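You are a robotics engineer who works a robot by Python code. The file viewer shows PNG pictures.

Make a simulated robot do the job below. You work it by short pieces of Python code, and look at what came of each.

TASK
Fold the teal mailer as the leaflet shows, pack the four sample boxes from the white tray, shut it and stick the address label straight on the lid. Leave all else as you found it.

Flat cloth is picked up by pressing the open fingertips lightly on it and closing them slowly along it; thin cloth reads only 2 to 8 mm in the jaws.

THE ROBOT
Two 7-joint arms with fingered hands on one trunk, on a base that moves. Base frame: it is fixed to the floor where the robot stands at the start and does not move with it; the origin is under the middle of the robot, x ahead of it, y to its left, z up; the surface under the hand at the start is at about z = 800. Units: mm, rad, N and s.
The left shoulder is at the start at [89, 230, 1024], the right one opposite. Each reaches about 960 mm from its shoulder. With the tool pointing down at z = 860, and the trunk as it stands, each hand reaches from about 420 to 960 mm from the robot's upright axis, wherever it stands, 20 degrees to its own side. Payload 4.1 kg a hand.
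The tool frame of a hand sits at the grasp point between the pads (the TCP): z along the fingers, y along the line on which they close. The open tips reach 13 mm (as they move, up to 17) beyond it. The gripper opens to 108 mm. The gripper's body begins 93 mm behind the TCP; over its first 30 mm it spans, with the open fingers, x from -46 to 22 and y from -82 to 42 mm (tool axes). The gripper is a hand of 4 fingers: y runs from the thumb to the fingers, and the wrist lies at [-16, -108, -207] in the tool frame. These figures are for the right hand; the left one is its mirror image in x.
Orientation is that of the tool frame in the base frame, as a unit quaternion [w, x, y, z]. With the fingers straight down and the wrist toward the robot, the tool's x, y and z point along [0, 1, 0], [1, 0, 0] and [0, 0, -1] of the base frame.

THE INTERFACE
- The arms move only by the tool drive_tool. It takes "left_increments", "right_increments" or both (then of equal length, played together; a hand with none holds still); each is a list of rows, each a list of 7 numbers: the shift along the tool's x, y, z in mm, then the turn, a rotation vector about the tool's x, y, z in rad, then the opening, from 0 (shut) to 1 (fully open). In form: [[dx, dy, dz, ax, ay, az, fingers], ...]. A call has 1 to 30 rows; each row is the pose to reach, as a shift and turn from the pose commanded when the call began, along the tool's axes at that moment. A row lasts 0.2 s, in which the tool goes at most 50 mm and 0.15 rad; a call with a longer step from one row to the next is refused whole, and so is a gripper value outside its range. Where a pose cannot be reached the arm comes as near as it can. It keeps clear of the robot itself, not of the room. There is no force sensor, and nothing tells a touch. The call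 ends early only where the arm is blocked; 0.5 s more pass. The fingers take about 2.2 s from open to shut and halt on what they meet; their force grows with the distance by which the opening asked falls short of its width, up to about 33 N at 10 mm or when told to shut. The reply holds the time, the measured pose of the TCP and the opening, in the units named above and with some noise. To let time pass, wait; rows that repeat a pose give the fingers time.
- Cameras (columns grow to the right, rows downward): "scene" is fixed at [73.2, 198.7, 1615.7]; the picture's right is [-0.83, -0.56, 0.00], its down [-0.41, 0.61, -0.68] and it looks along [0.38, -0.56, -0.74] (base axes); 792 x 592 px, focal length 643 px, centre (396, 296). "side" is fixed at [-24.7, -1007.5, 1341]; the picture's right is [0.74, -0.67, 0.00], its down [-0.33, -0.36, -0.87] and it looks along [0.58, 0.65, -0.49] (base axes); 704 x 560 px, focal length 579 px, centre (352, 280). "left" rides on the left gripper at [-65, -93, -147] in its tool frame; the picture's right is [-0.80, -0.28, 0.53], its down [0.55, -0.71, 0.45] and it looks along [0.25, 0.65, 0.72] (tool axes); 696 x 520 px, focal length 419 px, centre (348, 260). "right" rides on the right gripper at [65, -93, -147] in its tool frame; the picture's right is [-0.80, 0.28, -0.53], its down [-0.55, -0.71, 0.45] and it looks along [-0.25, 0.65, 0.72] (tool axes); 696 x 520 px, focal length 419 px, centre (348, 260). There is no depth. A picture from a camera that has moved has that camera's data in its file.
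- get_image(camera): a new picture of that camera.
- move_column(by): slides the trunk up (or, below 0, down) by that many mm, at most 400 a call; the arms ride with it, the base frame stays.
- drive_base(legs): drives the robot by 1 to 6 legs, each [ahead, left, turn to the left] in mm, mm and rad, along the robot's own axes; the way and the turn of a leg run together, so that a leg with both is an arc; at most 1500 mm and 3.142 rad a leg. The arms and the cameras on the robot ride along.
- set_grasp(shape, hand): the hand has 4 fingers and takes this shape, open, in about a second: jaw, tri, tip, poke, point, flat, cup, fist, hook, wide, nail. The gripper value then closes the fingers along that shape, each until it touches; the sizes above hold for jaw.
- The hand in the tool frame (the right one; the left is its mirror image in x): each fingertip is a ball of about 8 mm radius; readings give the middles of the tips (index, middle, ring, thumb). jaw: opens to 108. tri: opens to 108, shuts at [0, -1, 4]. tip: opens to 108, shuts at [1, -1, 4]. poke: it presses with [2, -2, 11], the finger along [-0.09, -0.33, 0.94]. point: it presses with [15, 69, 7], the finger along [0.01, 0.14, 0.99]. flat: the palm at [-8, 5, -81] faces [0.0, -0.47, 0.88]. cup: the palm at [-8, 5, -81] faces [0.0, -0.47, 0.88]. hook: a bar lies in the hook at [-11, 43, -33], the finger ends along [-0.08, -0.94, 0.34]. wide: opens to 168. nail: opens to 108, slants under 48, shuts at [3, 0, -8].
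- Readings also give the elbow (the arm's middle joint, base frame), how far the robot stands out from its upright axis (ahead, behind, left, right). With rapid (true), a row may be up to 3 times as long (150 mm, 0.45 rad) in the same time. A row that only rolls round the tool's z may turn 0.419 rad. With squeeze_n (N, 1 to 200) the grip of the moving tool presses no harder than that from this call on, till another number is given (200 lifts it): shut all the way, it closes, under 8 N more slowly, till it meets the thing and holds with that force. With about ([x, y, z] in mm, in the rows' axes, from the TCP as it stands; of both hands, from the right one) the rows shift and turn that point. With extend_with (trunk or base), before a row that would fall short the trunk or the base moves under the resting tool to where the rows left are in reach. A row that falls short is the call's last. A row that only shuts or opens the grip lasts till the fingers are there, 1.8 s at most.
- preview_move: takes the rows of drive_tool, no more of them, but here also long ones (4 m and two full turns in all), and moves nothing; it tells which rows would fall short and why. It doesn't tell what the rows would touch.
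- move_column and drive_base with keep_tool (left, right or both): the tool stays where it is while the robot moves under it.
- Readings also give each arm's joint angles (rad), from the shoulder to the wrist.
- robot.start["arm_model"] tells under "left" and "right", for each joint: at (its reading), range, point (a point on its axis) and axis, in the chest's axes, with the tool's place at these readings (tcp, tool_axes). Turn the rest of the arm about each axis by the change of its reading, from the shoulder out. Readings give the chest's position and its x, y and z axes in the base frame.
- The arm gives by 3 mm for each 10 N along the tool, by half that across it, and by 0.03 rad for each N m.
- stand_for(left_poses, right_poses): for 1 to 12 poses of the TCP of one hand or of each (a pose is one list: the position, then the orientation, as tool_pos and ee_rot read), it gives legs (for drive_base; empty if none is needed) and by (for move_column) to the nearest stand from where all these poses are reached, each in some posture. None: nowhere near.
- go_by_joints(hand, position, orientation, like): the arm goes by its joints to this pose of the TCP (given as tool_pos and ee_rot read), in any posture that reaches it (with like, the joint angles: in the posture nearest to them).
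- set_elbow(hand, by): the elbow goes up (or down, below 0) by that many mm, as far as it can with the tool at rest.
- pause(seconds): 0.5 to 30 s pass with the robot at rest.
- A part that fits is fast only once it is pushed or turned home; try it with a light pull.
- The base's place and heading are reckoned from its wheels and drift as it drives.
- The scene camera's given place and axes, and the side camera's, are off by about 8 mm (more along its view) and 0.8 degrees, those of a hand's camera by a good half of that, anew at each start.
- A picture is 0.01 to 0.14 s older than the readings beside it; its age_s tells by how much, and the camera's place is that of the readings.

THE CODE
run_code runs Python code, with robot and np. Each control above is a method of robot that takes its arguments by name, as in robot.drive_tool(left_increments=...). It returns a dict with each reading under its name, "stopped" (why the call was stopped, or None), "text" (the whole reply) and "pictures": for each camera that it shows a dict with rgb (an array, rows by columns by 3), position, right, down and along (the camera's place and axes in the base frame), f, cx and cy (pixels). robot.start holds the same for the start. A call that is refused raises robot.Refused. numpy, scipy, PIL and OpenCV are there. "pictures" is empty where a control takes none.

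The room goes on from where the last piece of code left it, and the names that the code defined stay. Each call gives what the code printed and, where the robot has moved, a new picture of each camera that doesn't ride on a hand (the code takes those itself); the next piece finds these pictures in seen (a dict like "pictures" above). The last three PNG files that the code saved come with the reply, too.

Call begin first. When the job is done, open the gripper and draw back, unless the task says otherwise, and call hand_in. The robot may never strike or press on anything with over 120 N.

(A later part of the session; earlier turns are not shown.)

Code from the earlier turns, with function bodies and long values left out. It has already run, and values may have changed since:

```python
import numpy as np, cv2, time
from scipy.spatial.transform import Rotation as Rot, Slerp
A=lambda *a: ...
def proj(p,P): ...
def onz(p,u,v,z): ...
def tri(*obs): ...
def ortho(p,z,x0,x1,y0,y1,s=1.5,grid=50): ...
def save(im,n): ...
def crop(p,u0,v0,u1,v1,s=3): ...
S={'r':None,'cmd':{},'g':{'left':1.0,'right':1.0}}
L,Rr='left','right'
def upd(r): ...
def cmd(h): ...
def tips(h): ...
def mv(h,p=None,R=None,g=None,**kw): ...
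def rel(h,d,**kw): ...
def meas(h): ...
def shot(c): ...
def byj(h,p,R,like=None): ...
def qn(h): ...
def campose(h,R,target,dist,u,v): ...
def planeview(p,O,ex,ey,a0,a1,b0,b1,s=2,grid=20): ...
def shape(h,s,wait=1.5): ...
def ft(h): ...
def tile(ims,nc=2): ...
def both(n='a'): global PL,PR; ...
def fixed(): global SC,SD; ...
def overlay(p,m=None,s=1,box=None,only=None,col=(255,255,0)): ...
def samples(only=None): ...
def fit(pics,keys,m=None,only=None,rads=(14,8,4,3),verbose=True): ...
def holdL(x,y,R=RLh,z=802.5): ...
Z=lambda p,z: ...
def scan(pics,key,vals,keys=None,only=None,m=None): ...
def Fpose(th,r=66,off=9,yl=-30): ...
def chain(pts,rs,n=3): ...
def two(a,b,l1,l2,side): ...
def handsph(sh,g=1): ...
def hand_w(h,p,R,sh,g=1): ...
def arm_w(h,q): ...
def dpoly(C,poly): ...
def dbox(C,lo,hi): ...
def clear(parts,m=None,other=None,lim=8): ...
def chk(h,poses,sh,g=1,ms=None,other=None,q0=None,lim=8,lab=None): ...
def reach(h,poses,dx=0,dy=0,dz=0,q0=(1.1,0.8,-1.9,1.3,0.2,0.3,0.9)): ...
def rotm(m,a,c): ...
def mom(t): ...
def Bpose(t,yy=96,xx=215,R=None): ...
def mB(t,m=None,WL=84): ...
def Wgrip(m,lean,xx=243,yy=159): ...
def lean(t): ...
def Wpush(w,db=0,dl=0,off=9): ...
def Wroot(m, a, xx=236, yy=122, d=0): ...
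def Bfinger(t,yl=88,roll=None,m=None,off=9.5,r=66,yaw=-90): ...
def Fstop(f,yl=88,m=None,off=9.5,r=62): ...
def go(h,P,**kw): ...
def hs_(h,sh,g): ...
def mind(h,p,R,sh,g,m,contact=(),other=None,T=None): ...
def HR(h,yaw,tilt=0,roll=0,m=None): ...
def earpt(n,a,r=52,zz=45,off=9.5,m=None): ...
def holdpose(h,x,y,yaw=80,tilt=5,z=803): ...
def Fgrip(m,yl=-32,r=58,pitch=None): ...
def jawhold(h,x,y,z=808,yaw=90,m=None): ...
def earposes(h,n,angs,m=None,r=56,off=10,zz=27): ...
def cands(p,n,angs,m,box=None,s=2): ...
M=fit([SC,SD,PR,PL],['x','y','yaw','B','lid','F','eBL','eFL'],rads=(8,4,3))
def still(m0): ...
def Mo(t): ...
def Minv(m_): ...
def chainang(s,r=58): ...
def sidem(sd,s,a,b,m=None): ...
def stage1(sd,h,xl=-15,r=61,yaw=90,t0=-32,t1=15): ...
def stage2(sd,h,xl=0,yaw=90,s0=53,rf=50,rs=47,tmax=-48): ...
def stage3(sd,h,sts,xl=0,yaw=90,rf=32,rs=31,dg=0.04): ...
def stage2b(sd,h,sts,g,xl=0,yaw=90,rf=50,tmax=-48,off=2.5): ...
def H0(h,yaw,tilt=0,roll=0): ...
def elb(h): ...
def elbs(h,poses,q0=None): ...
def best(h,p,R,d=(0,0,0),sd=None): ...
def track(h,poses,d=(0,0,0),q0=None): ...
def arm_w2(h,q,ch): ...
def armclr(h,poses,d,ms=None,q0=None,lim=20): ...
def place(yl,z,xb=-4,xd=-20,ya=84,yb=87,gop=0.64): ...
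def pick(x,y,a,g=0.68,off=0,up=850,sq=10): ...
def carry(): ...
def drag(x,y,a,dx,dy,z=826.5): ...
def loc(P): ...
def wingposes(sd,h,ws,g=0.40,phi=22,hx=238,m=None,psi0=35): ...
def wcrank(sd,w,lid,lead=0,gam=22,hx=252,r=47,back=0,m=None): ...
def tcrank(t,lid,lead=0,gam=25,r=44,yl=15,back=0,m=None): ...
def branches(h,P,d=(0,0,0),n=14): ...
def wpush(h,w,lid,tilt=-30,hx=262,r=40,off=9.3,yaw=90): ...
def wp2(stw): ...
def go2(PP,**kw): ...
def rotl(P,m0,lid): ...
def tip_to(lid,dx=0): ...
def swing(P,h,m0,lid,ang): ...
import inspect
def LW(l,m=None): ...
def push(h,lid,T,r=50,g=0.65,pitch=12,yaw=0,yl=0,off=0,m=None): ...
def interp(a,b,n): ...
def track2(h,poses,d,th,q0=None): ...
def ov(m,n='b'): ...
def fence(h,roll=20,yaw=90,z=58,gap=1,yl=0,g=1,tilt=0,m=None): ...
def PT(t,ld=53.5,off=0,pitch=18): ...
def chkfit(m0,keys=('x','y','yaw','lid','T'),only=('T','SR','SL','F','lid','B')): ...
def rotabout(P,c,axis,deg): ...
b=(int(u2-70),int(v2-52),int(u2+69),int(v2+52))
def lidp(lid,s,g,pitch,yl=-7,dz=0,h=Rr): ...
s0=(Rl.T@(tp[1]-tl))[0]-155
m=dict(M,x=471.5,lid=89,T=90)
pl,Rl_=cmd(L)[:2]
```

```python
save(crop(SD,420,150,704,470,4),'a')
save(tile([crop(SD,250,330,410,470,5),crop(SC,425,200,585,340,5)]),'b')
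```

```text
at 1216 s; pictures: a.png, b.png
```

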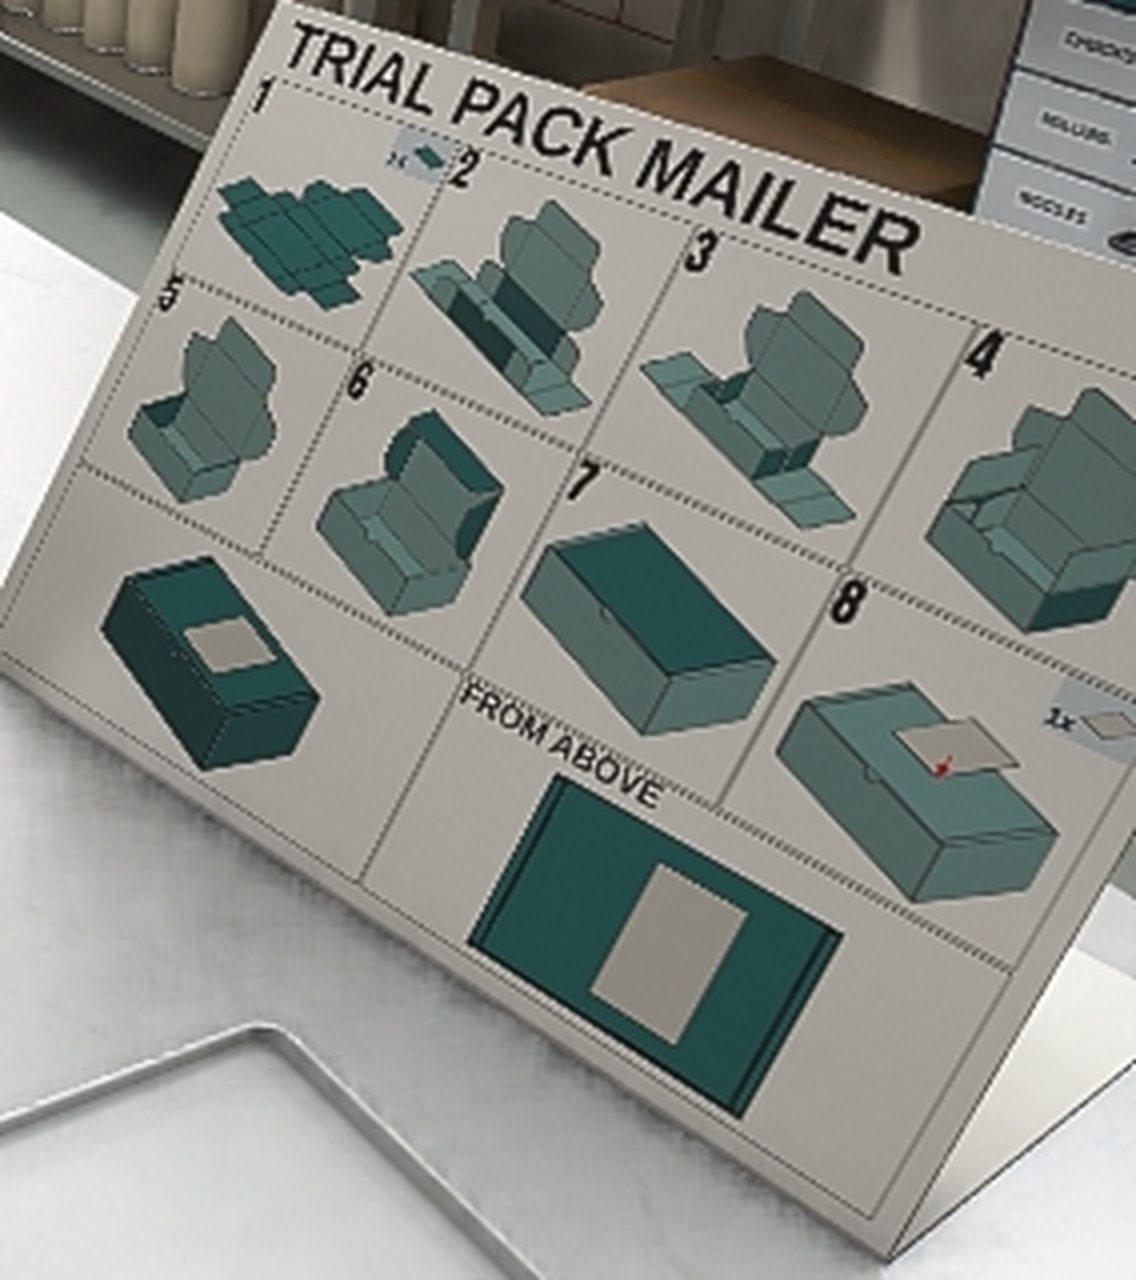

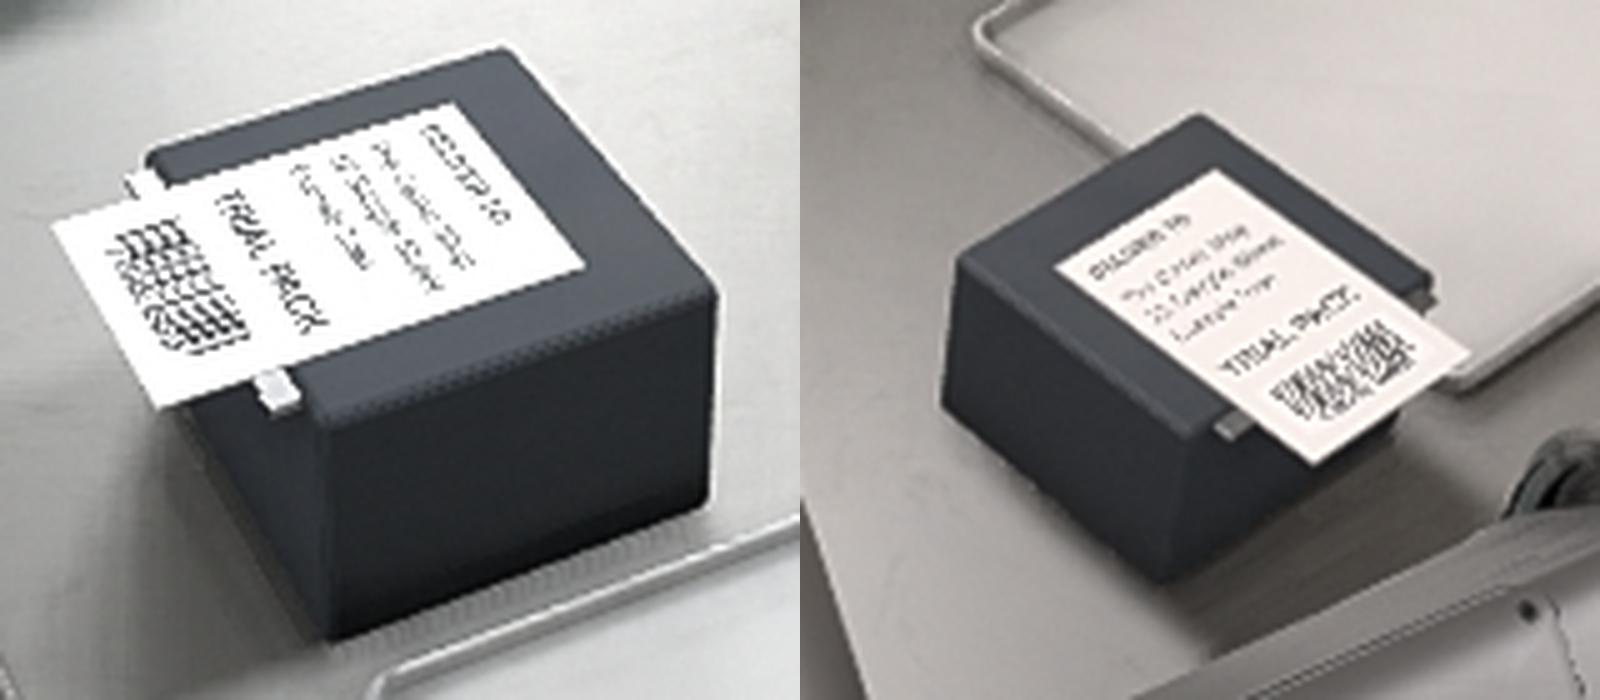

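```python
import cv2
Hm=cv2.getPerspectiveTransform(np.float32([[557,774],[843,935],[741,1118],[469,943]]),np.float32([[78,123],[78,-123],[-78,-123],[-78,123]]))
print(np.round(cv2.perspectiveTransform(np.float32([[[661,863],[748,912],[677,1046],[590,990]]]),Hm),1))
LC={}
for n,a,c in [('FL',(260,374.4),(527.8,293.2)),('FR',(282,412),(559.6,270.8)),('RR',(367,383),(508.6,233.6)),('RL',(340.6,350.4),(476,253.4))]:
    t=tri((SD,a[0]-.5,a[1]-.5),(SC,c[0]-.5,c[1]-.5)); LC[n]=t[0]; print(n,t)
print(np.linalg.norm(LC['FL']-LC['FR']),np.linalg.norm(LC['FL']-LC['RL']))
print('bar',tri((SD,250+283/5,330+410/5),(SC,425+(1438-800)/5,200+298/5)),tri((SD,250+127/5,330+178/5),(SC,425+(1215-800)/5,200+430/5)))
save(tile([ortho(SC,871,360,560,-540,-340,3,20),ortho(SD,871,360,560,-540,-340,3,20)]),'a')
```

```text
[[[ 57.4  17. ]
  [ 58.  -57. ]
  [-57.8 -58.5]
  [-57.2  19. ]]]
FL (array([ 402.7, -401.3,  873.5]), [0.0, 0.0])
FR (array([ 403.2, -478.5,  872.9]), [0.4, 0.2])
RR (array([ 515.6, -478.8,  874.6]), [0.7, 0.5])
RL (array([ 516.6, -401.9,  874. ]), [0.6, 0.5])
77.15150005954796 113.92675621253557
bar (array([ 428.4, -491.4,  871.2]), [0.6, 0.4]) (array([ 430.2, -389.8,  871.2]), [2.0, 1.6])
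at 1216 s; pictures: a.png
```

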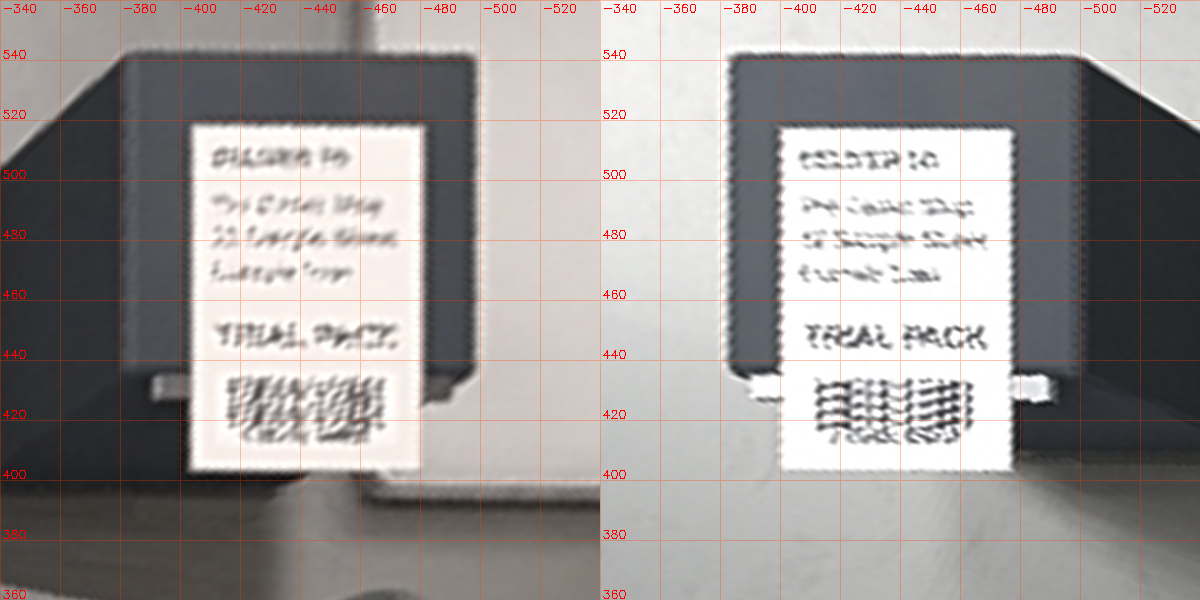

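```python
def RL(pitch=0,yaw=0,up=True,roll=0):
    # tool z ahead (pitched down by pitch), palm up: thumb on top
    R=np.stack([A(0,-1,0),A(0,0,-1),A(1,0,0)],1) if up else np.stack([A(0,1,0),A(0,0,1),A(1,0,0)],1)
    return Rot.from_euler('z',yaw,degrees=True).as_matrix()@Rot.from_euler('y',pitch,degrees=True).as_matrix()@Rot.from_euler('x',roll,degrees=True).as_matrix()@R
for up in (True,False):
    P=[(A(340,-440,874),RL(0,0,up)),(A(413,-440,874),RL(0,0,up)),(A(380,-440,960),RL(0,0,up)),(A(400,-220,960),RL(10,0,up)),(A(425,-2,950),RL(18,0,up)),(A(425,-2,905),RL(18,0,up))]
    for d in [(0,0,0),(0,0,-120),(-80,0,-120)]:
        print(up,d,branches(Rr,P,d,n=20))
for sh in ('jaw','tri','tip'):
    try:
        parts=hand_w(Rr,A(0,0,0),np.eye(3),sh,0)
        print(sh,type(parts),len(parts))
    except Exception as e: print(sh,e)
parts=hand_w(Rr,A(0,0,0),np.eye(3),'jaw',0)
for q_ in parts[:60]: print(q_ if not isinstance(q_,tuple) else [np.round(x,0).tolist() if not isinstance(x,str) else x for x in q_])
```

```text
True (0, 0, 0) [(np.float64(0.41), [1.0, 1.1, -1.8, 1.7, -0.6, -0.5, -1.0], [1.6, 0.1, -2.0, 1.8, 0.6, -1.1, -1.1]), (np.float64(0.41), [0.9, 1.1, -1.7, 1.8, -0.5, -0.5, -1.1], [1.5, 0.1, -1.9, 1.8, 0.6, -1.1, -1.2]), (np.float64(0.41), [0.9, 1.1, -1.7, 1.8, -0.5, -0.5, -1.2], [1.5, 0.1, -1.9, 1.8, 0.6, -1.1, -1.2])]
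True (0, 0, -120) [(np.float64(0.4), [0.8, 1.2, -1.0, 1.9, -2.4, 0.6, 0.7], [1.3, 0.2, -1.1, 1.7, -2.4, 1.6, 1.2]), (np.float64(0.38), [0.7, 1.2, -0.9, 1.9, -2.4, 0.6, 0.7], [1.3, 0.2, -1.1, 1.7, -2.4, 1.6, 1.2]), (np.float64(0.38), [0.7, 1.2, -0.9, 1.9, -2.4, 0.6, 0.7], [1.3, 0.2, -1.1, 1.7, -2.4, 1.6, 1.2])]
True (-80, 0, -120) [(np.float64(0.5), [1.2, 1.1, -1.8, 1.8, -0.0, -0.5, -1.4], [1.9, 0.2, -1.9, 1.7, 1.0, -0.9, -1.3]), (np.float64(0.49), [1.1, 1.1, -1.7, 1.9, 0.1, -0.5, -1.5], [1.7, 0.2, -1.8, 1.7, 0.9, -1.0, -1.4]), (np.float64(0.49), [0.9, 1.1, -1.3, 1.9, 0.3, -0.6, -1.9], [1.4, 0.2, -1.5, 1.7, 0.8, -1.3, -1.7])]
False (0, 0, 0) [(np.float64(0.38), [0.4, 0.7, -1.1, 1.3, 1.0, 1.2, -0.2], [0.2, -0.0, -1.0, 1.7, 1.4, 0.6, -1.4]), (np.float64(0.14), [0.3, 0.6, -0.9, 1.2, 0.9, 1.2, -0.2], [0.1, -0.1, -0.9, 1.7, 1.2, 0.5, -1.4]), (np.float64(0.09), [0.3, 0.6, -0.9, 1.2, 0.8, 1.2, -0.1], [0.0, -0.2, -0.8, 1.6, 1.1, 0.4, -1.3])]
False (0, 0, -120) [(np.float64(0.34), [0.3, 0.8, -0.9, 1.7, 1.2, 1.0, -0.4], [0.5, 0.1, -1.0, 2.0, 2.0, 0.9, -1.9]), (np.float64(0.33), [0.6, 1.0, -1.3, 1.7, 1.4, 1.3, -0.5], [0.8, 0.2, -1.3, 2.0, 2.1, 1.2, -1.7]), (np.float64(0.22), [0.1, 0.3, -0.3, 1.5, 0.1, 0.7, 0.3], [0.2, -0.1, -0.8, 1.6, -1.8, -0.5, 1.8])]
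False (-80, 0, -120) [(np.float64(0.52), [0.6, 0.8, -1.2, 1.5, 1.3, 1.1, -0.4], [0.8, 0.1, -1.1, 1.7, 2.1, 1.0, -1.6]), (np.float64(0.48), [0.6, 0.8, -1.0, 1.5, 1.3, 1.0, -0.4], [0.7, 0.1, -1.1, 1.7, 2.1, 0.9, -1.7]), (np.float64(0.2), [0.3, 0.3, -0.4, 1.4, 0.3, 0.7, 0.1], [0.4, -0.1, -0.8, 1.3, -1.9, -0.5, 2.0])]
jaw <class 'dict'> 6
tri <class 'dict'> 6
tip <class 'dict'> 6
Traceback (most recent call last):
  File "code203", line 15, in <module>
    for q_ in parts[:60]: print(q_ if not isinstance(q_,tuple) else [np.round(x,0).tolist() if not isinstance(x,str) else x for x in q_])
              ~~~~~^^^^^
KeyError: slice(None, 60, None)
at 1216 s; pictures: none, as the robot has not moved
```

```python
print({k:np.shape(v) for k,v in parts.items()})
go(Rr,[(A(370,-200,1090),cmd(Rr)[1],None)],v=35)
byj(Rr,A(330,-400,1060),RL(10),like=[1.2,1.0,-1.8,1.8,-0.3,-0.6,-1.1])
print(np.round(qn(Rr),2),np.round(meas(Rr)[0]),np.round(elb(Rr)))
shape(Rr,'tri')
go(Rr,[(A(340,-440,960),RL(10),0)],v=25)
upd(robot.pause(seconds=1.5))
print(np.round(ft(Rr),1))
fixed(); PR=shot('right'); save(crop(PR,0,0,696,520,2),'a')
```

```text
Traceback (most recent call last):
  File "code204", line 1, in <module>
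    print({k:np.shape(v) for k,v in parts.items()})
             ~~~~~~~~^^^
ValueError: setting an array element with a sequence. The requested array has an inhomogeneous shape after 2 dimensions. The detected shape was (2, 16) + inhomogeneous part.
at 1216 s; pictures: none, as the robot has not moved
```

```python
go(Rr,[(A(370,-200,1090),cmd(Rr)[1],None)],v=35)
byj(Rr,A(330,-400,1060),RL(10),like=[1.2,1.0,-1.8,1.8,-0.3,-0.6,-1.1])
print(np.round(qn(Rr),2),np.round(meas(Rr)[0]),np.round(elb(Rr)))
shape(Rr,'tri')
go(Rr,[(A(340,-440,960),RL(10),0)],v=25)
upd(robot.pause(seconds=1.5))
print(np.round(ft(Rr),1))
fixed(); PR=shot('right'); save(crop(PR,0,0,696,520,2),'a')
```

```text
[ 1.7  1.3 -2.1  2.3  0.3 -0.6 -1.5] [ 330. -400. 1061.] [ -91. -558. 1375.]
[[ 10.    3.9   5.3]
 [ -9.9   6.6   5.5]
 [-26.7  -7.6 -60. ]
 [ -0.2 -13.    3.2]]
at 1226 s; pictures: scene, side, a.png
```

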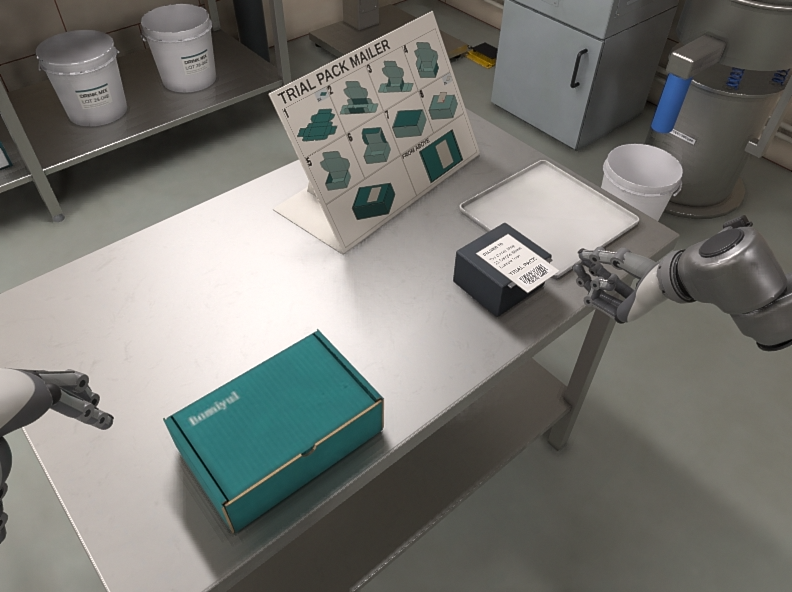

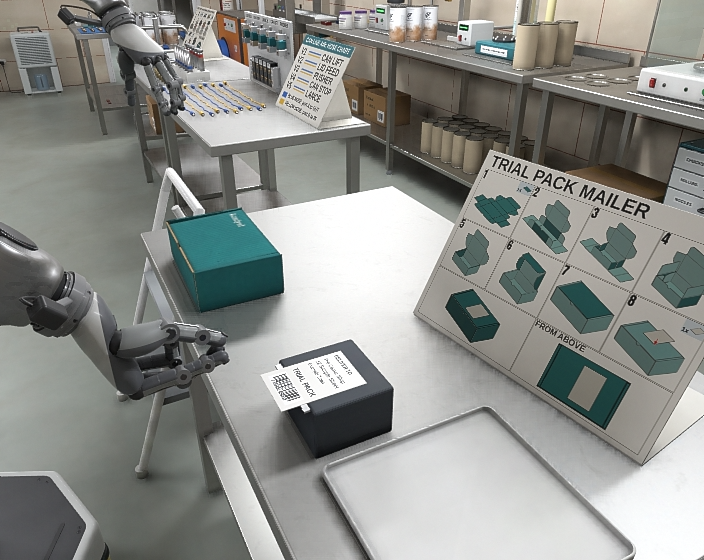

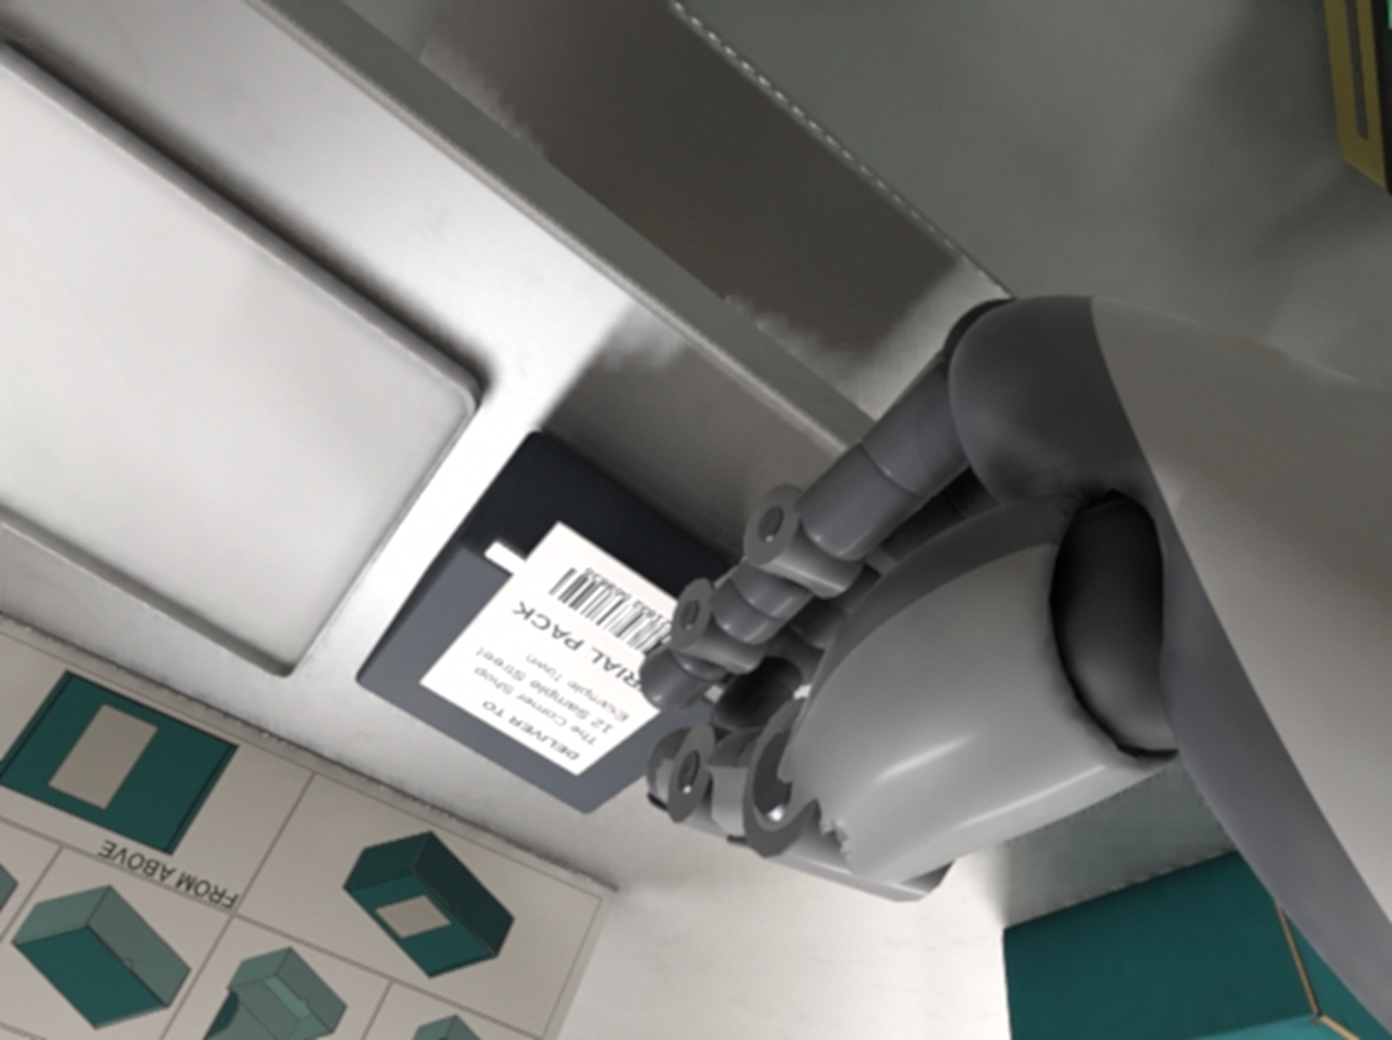

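```python
PA=PR
Hm=cv2.getPerspectiveTransform(np.float32([[170,853],[-3,778],[66,672],[238,746]]),np.float32([[78,123],[78,-123],[-78,-123],[-78,123]]))
print(np.round(cv2.perspectiveTransform(np.float32([[[105,810],[50,787],[106,704],[158,726]]]),Hm),1))
ims=[]
for sh in ('tri','tip','jaw'):
    if sh!='tri': shape(Rr,sh)
    mv(Rr,g=0,squeeze_n=30); upd(robot.pause(seconds=2))
    print(sh,np.round(ft(Rr),1).tolist(),[ (k,v) for k,v in S['r'].items() if 'open' in k or 'grip' in k])
    p=shot('right'); fixed(); ims+= [crop(p,290,290,440,440,3),crop(SD,140,300,240,400,4.5) if False else crop(SD,150,310,240,400,5)]
save(tile(ims[0::2]+ims[1::2],3),'a')
```

```text
[[[ 61.1  20.2]
  [ 62.1 -57.5]
  [-60.9 -54.9]
  [-61.4  19.2]]]
tri [[13.5, 8.1, 4.6], [-10.9, -11.6, -4.6], [-27.0, -5.5, -69.9], [4.3, 5.6, -1.6]] []
tip [[2.4, 4.3, 4.5], [-9.4, -3.9, -51.6], [-27.1, -6.7, -60.1], [0.0, -12.2, 3.7]] []
jaw [[8.2, 37.2, 9.0], [-9.4, -6.6, -2.8], [-27.5, 26.0, 0.3], [7.1, 21.8, -9.2]] []
at 1251 s; pictures: scene, side, a.png
```

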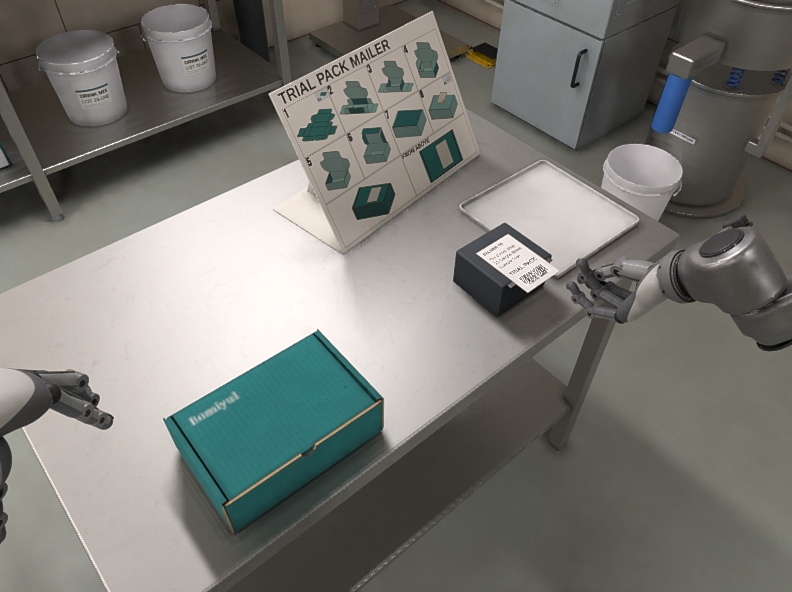

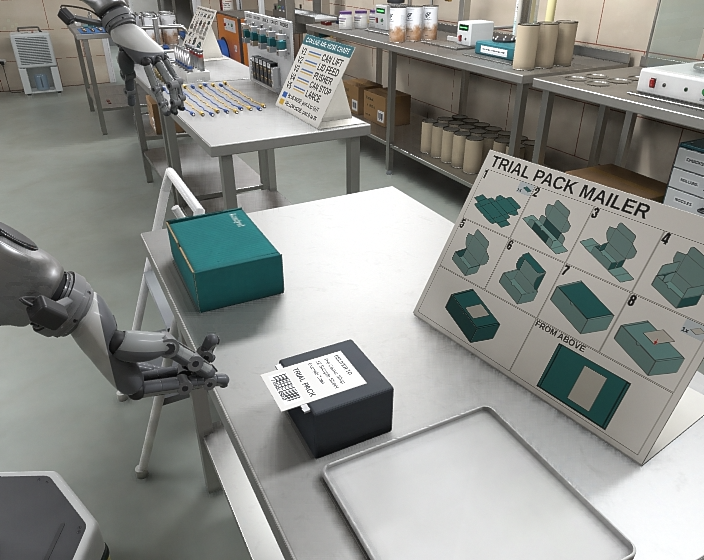

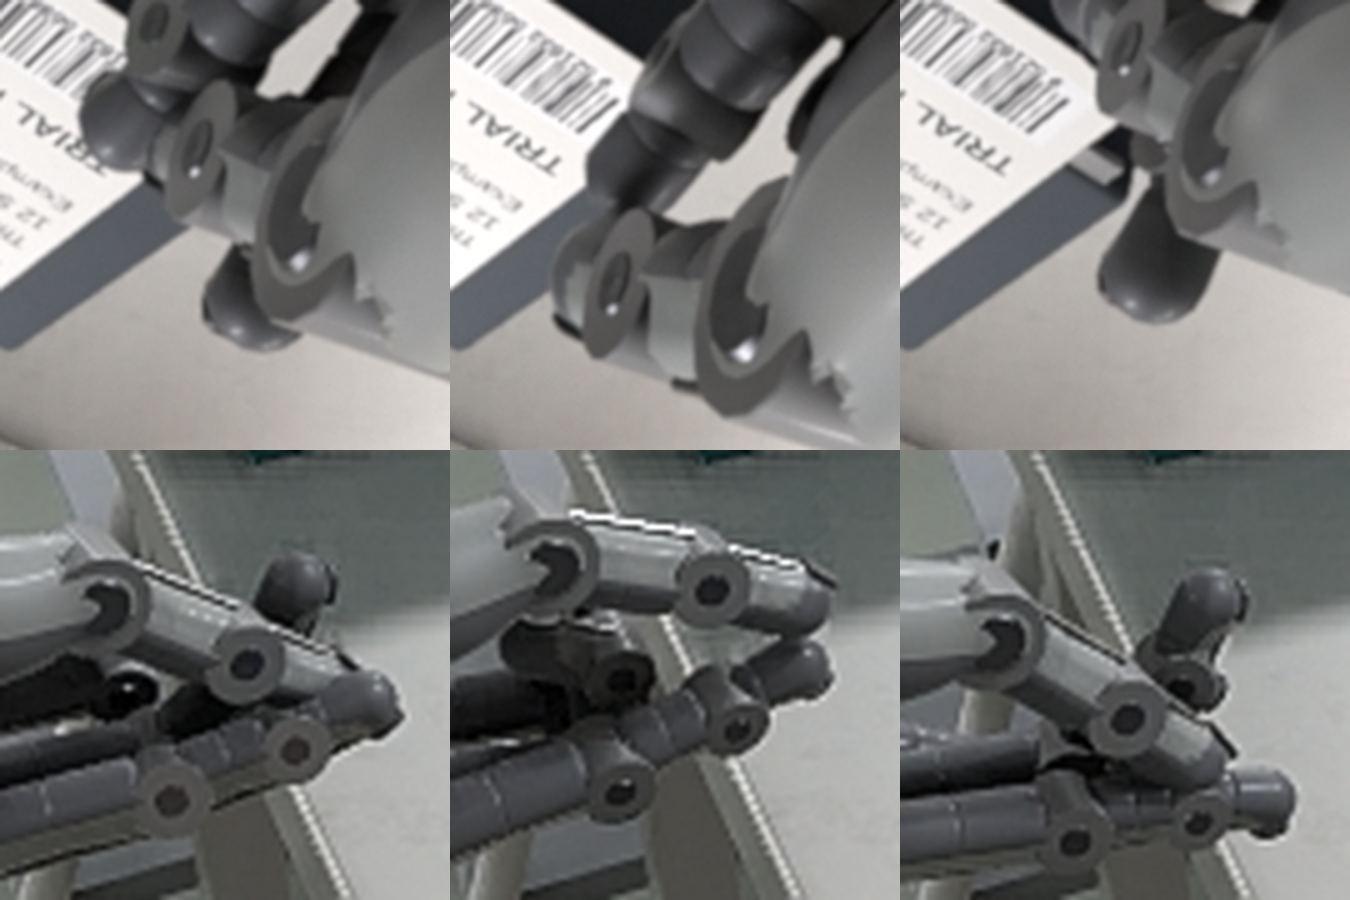

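```python
mv(Rr,g=0.8); shape(Rr,'tip'); mv(Rr,g=0.3); upd(robot.pause(seconds=1))
print(np.round(ft(Rr),1).tolist())
for n,a,c,d in [('FR',(282,412),(559.6,270.8),(279,261)),('RR',(367,383),(508.6,233.6),(210,341.5)),('RL',(340.6,350.4),(476,253.4),(288.5,387))]:
    print(n,tri((SD,a[0]-.5,a[1]-.5),(SC,c[0]-.5,c[1]-.5),(PA,d[0]-.5,d[1]-.5)))
go(Rr,[(A(345,-440,900),RL(3),None),(A(360,-440,870),RL(0),None)],v=15)
print(np.round(tips(Rr),1),np.round(qn(Rr),2))
fixed(); PR=shot('right'); PB=PR; save(crop(PR,0,0,696,520,2),'a')
```

```text
[[-0.2, 22.5, 4.6], [-8.7, -3.3, -50.9], [-27.4, -8.2, -59.8], [-2.4, -24.2, 2.9]]
FR (array([ 402.9, -478.9,  872.3]), [0.5, 0.6, 1.9])
RR (array([ 515.6, -479.8,  874.5]), [0.9, 0.7, 1.4])
RL (array([ 516.9, -402.9,  873.8]), [1.0, 0.6, 1.5])
[[ 364.7 -440.5  847.6]
 [ 309.2 -432.1  873.4]
 [ 300.3 -413.4  878.4]
 [ 363.  -438.4  894.3]] [ 0.9  1.1 -1.7  1.7 -0.4 -0.5 -1.2]
at 1261 s; pictures: scene, side, a.png
```

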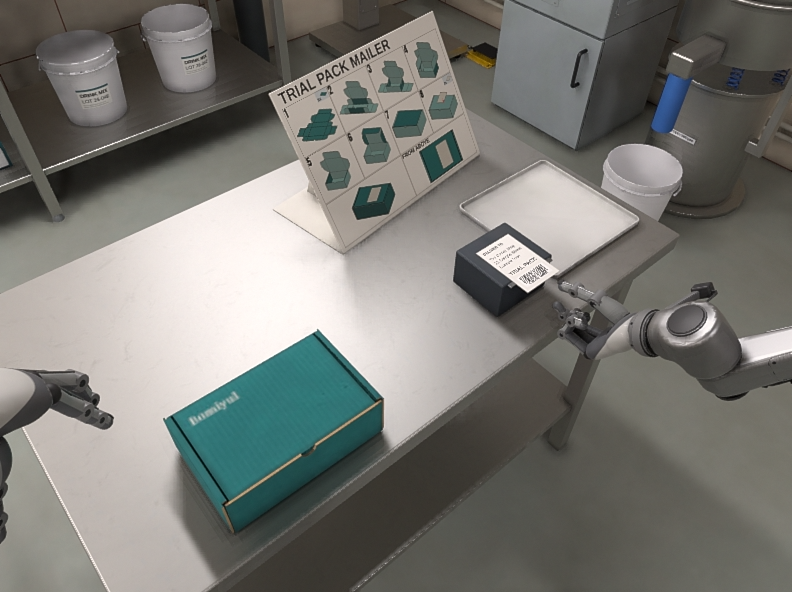

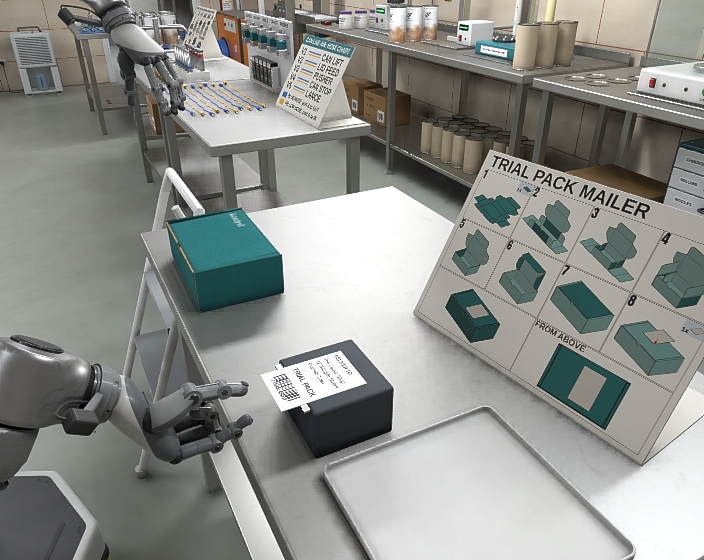

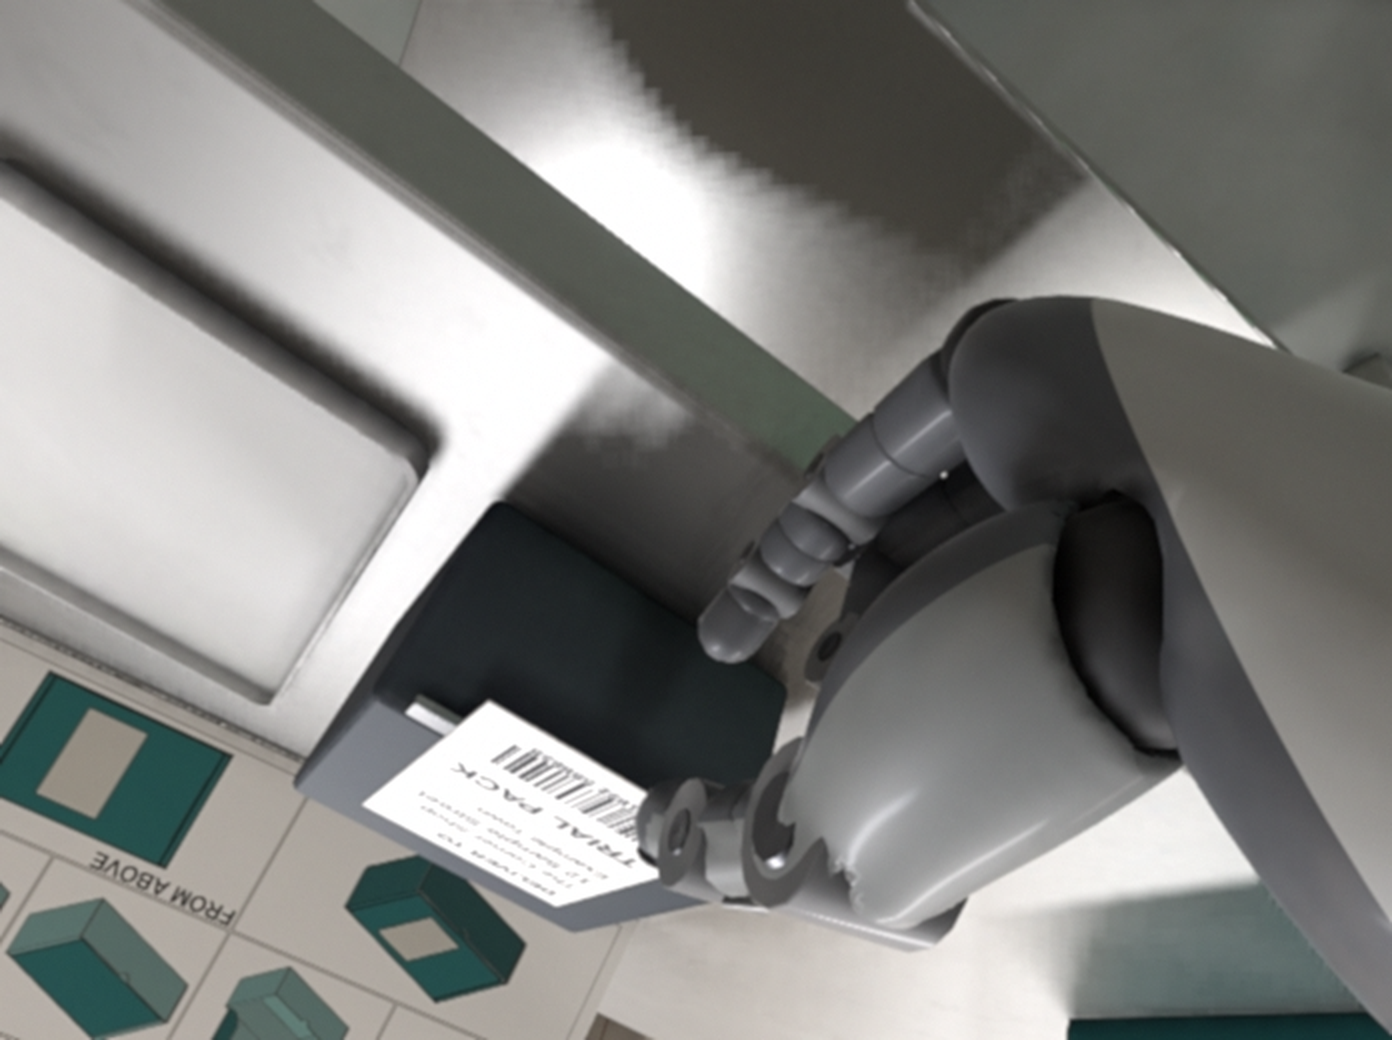

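```python
for n,d,e in [('FR',(279,261),(244,349.5)),('RR',(210,341.5),(181.5,401.5)),('RL',(288.5,387),(278.5,453))]:
    print(n,tri((PA,d[0]-.5,d[1]-.5),(PB,e[0]-.5,e[1]-.5)), np.round(onz(PB,e[0]-.5,e[1]-.5,873.3),1))
for n,a,c,d,e in [('FR',(282,412),(559.6,270.8),(279,261),(244,349.5)),('RR',(367,383),(508.6,233.6),(210,341.5),(181.5,401.5)),('RL',(340.6,350.4),(476,253.4),(288.5,387),(278.5,453))]:
    print(n,tri((SD,a[0]-.5,a[1]-.5),(SC,c[0]-.5,c[1]-.5),(PA,d[0]-.5,d[1]-.5),(PB,e[0]-.5,e[1]-.5)))
go(Rr,[(A(385,-440.5,871),RL(0),None)],v=10)
go(Rr,[(A(408,-440.5,871),RL(0),None)],v=5)
print(np.round(tips(Rr),1))
fixed(); PR=shot('right'); PC=PR
def mark(p,pts,box,s):
    im=crop(p,*box,s).copy()
    for P_ in pts:
        u,v=proj(p,P_)[:2]; cv2.circle(im,(int((u+.5-box[0])*s),int((v+.5-box[1])*s)),4,(255,0,0),-1)
    return im
save(tile([mark(PR,list(tips(Rr)[[0,3]])+list(LC.values()),(170,270,450,500),3),mark(SD,list(tips(Rr)[[0,3]])+list(LC.values()),(220,340,360,455),6)]),'a')
```

```text
FR (array([ 396.2, -480.3,  877.8]), [0.3, 0.4]) [ 406.1 -478.4  873.3]
RR (array([ 510.4, -481.3,  877.8]), [0.2, 0.2]) [ 526.7 -479.5  873.3]
RL (array([ 509.1, -406.9,  878.9]), [0.1, 0.2]) [ 529.4 -399.6  873.3]
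FR (array([ 402.8, -479. ,  873.2]), [0.1, 0.6, 2.7, 3.3])
RR (array([ 515.4, -480.1,  875.2]), [1.0, 0.9, 1.3, 2.3])
RL (array([ 516.7, -403.3,  874.8]), [1.0, 1.0, 1.6, 3.1])
[[ 411.4 -439.3  848.7]
 [ 355.9 -430.8  874.5]
 [ 347.  -412.1  879.4]
 [ 409.7 -437.1  895.4]]
at 1264 s; pictures: scene, side, a.png
```

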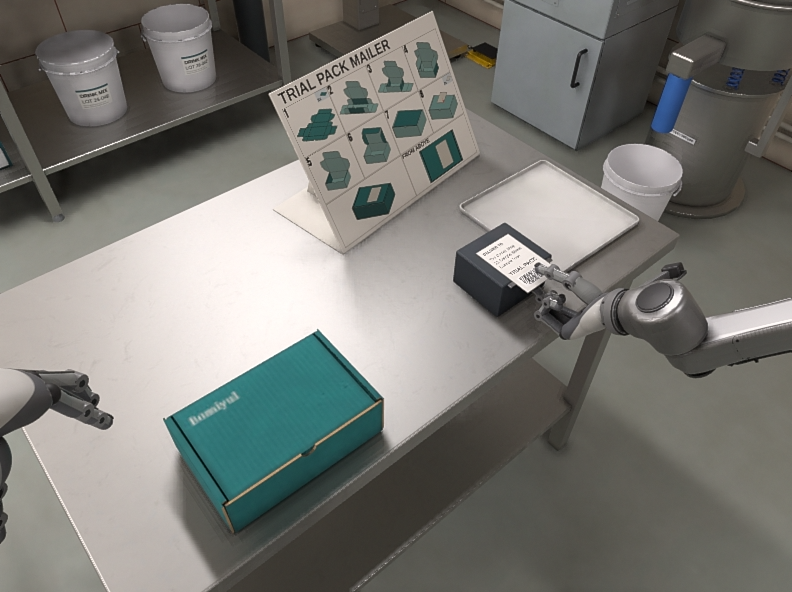

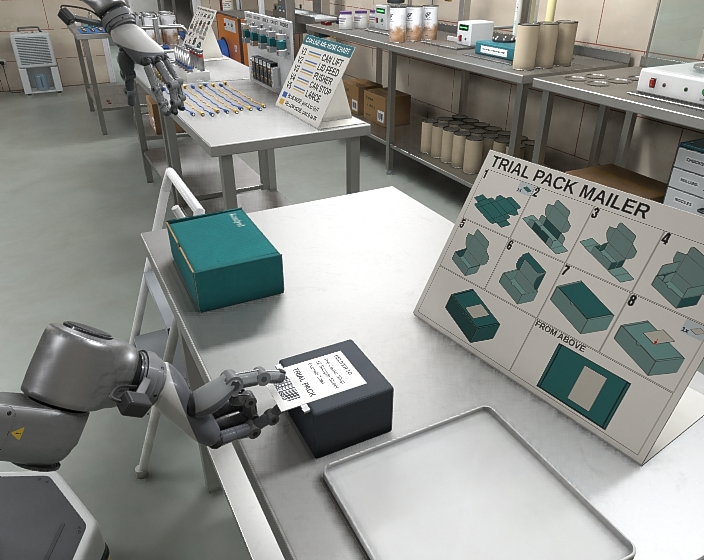

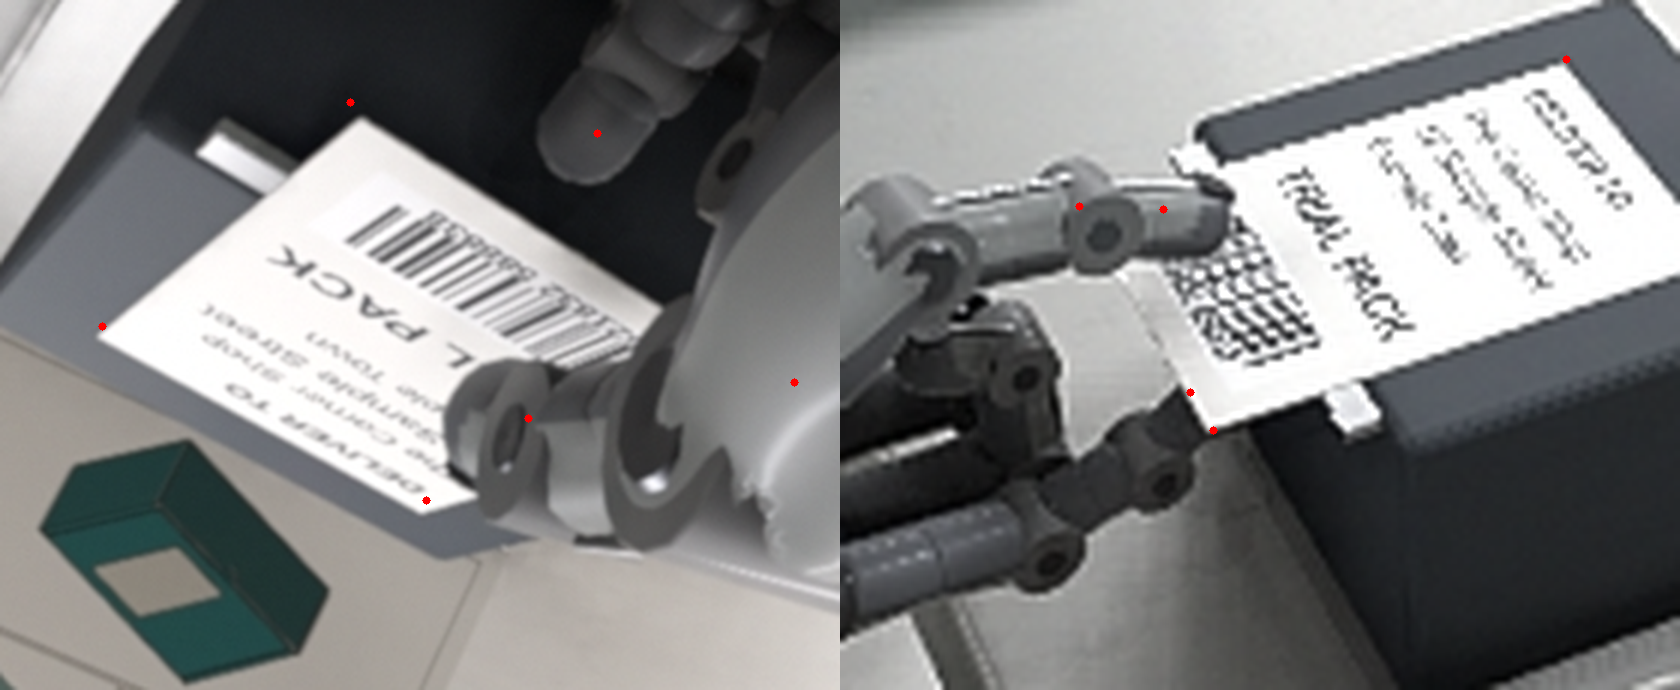

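```python
from scipy.optimize import least_squares
obs=[(PA,{'FR':(279,261),'RR':(210,341.5),'RL':(288.5,387)}),(PB,{'FR':(244,349.5),'RR':(181.5,401.5),'RL':(278.5,453)}),(PC,{'FR':(290.3,309.3),'RR':(202.7,382.3),'RL':(312,441.7)})]
CL={'FL':(-57,38),'FR':(-57,-38),'RR':(57,-38),'RL':(57,38)}
def lres(x,obs):
    o=[];Rm=Rot.from_euler('z',x[3],degrees=True).as_matrix()
    for p,d in obs:
        for n,uv in d.items():
            o+=list(A(proj(p,x[:3]+Rm@A(*CL[n],0))[:2])+.5-A(uv))
    return o
for ob in (obs,obs[1:],obs[2:]):
    r_=least_squares(lres,[460,-440,874,0],args=(ob,)); print(np.round(r_.x,1),np.round(r_.fun,1))
```

```text
[ 453.1 -441.9  878.5   -0.8] [ 1.8  1.2  0.8  0.6  1.5  1.6  1.6  1.8  0.4  0.9  1.8  0.9 -2.2 -2.4 -2.1 -1.8 -1.6 -1.2]
[ 453.6 -441.5  878.3   -0.7] [ 2.1  2.3  1.   1.2  2.2  1.1 -1.8 -1.6 -1.4 -1.4 -1.3 -1.1]
[ 453.5 -440.6  878.5   -0.7] [-0.   0.1 -0.  -0.2  0.1  0. ]
at 1264 s; pictures: none, as the robot has not moved
```

```python
go(Rr,[(A(406,-440.5,873.8),RL(0),None)],v=3)
mv(Rr,g=0.12); 
PR=shot('right'); fixed(); i1=crop(PR,170,270,450,500,2.5); j1=crop(SD,220,340,360,455,5); print(np.round(tips(Rr)[[0,3]],1))
mv(Rr,g=0,squeeze_n=15); upd(robot.pause(seconds=1.5))
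print(np.round(tips(Rr)[[0,3]],1),np.round(ft(Rr)[[0,3]],1),meas(Rr)[0]-cmd(Rr)[0])
PR=shot('right'); fixed()
save(tile([i1,j1,crop(PR,170,270,450,500,2.5),crop(SD,220,340,360,455,5)]),'a')
```

```text
[[ 409.6 -441.5  860.8]
 [ 408.8 -441.2  887.4]]
[[ 409.4 -444.6  870.9]
 [ 410.4 -441.3  882.2]] [[ 4.   3.4  2.5]
 [ 0.7 -7.9  3.5]] [ 0.9 -0.1  0.5]
at 1268 s; pictures: scene, side, a.png
```

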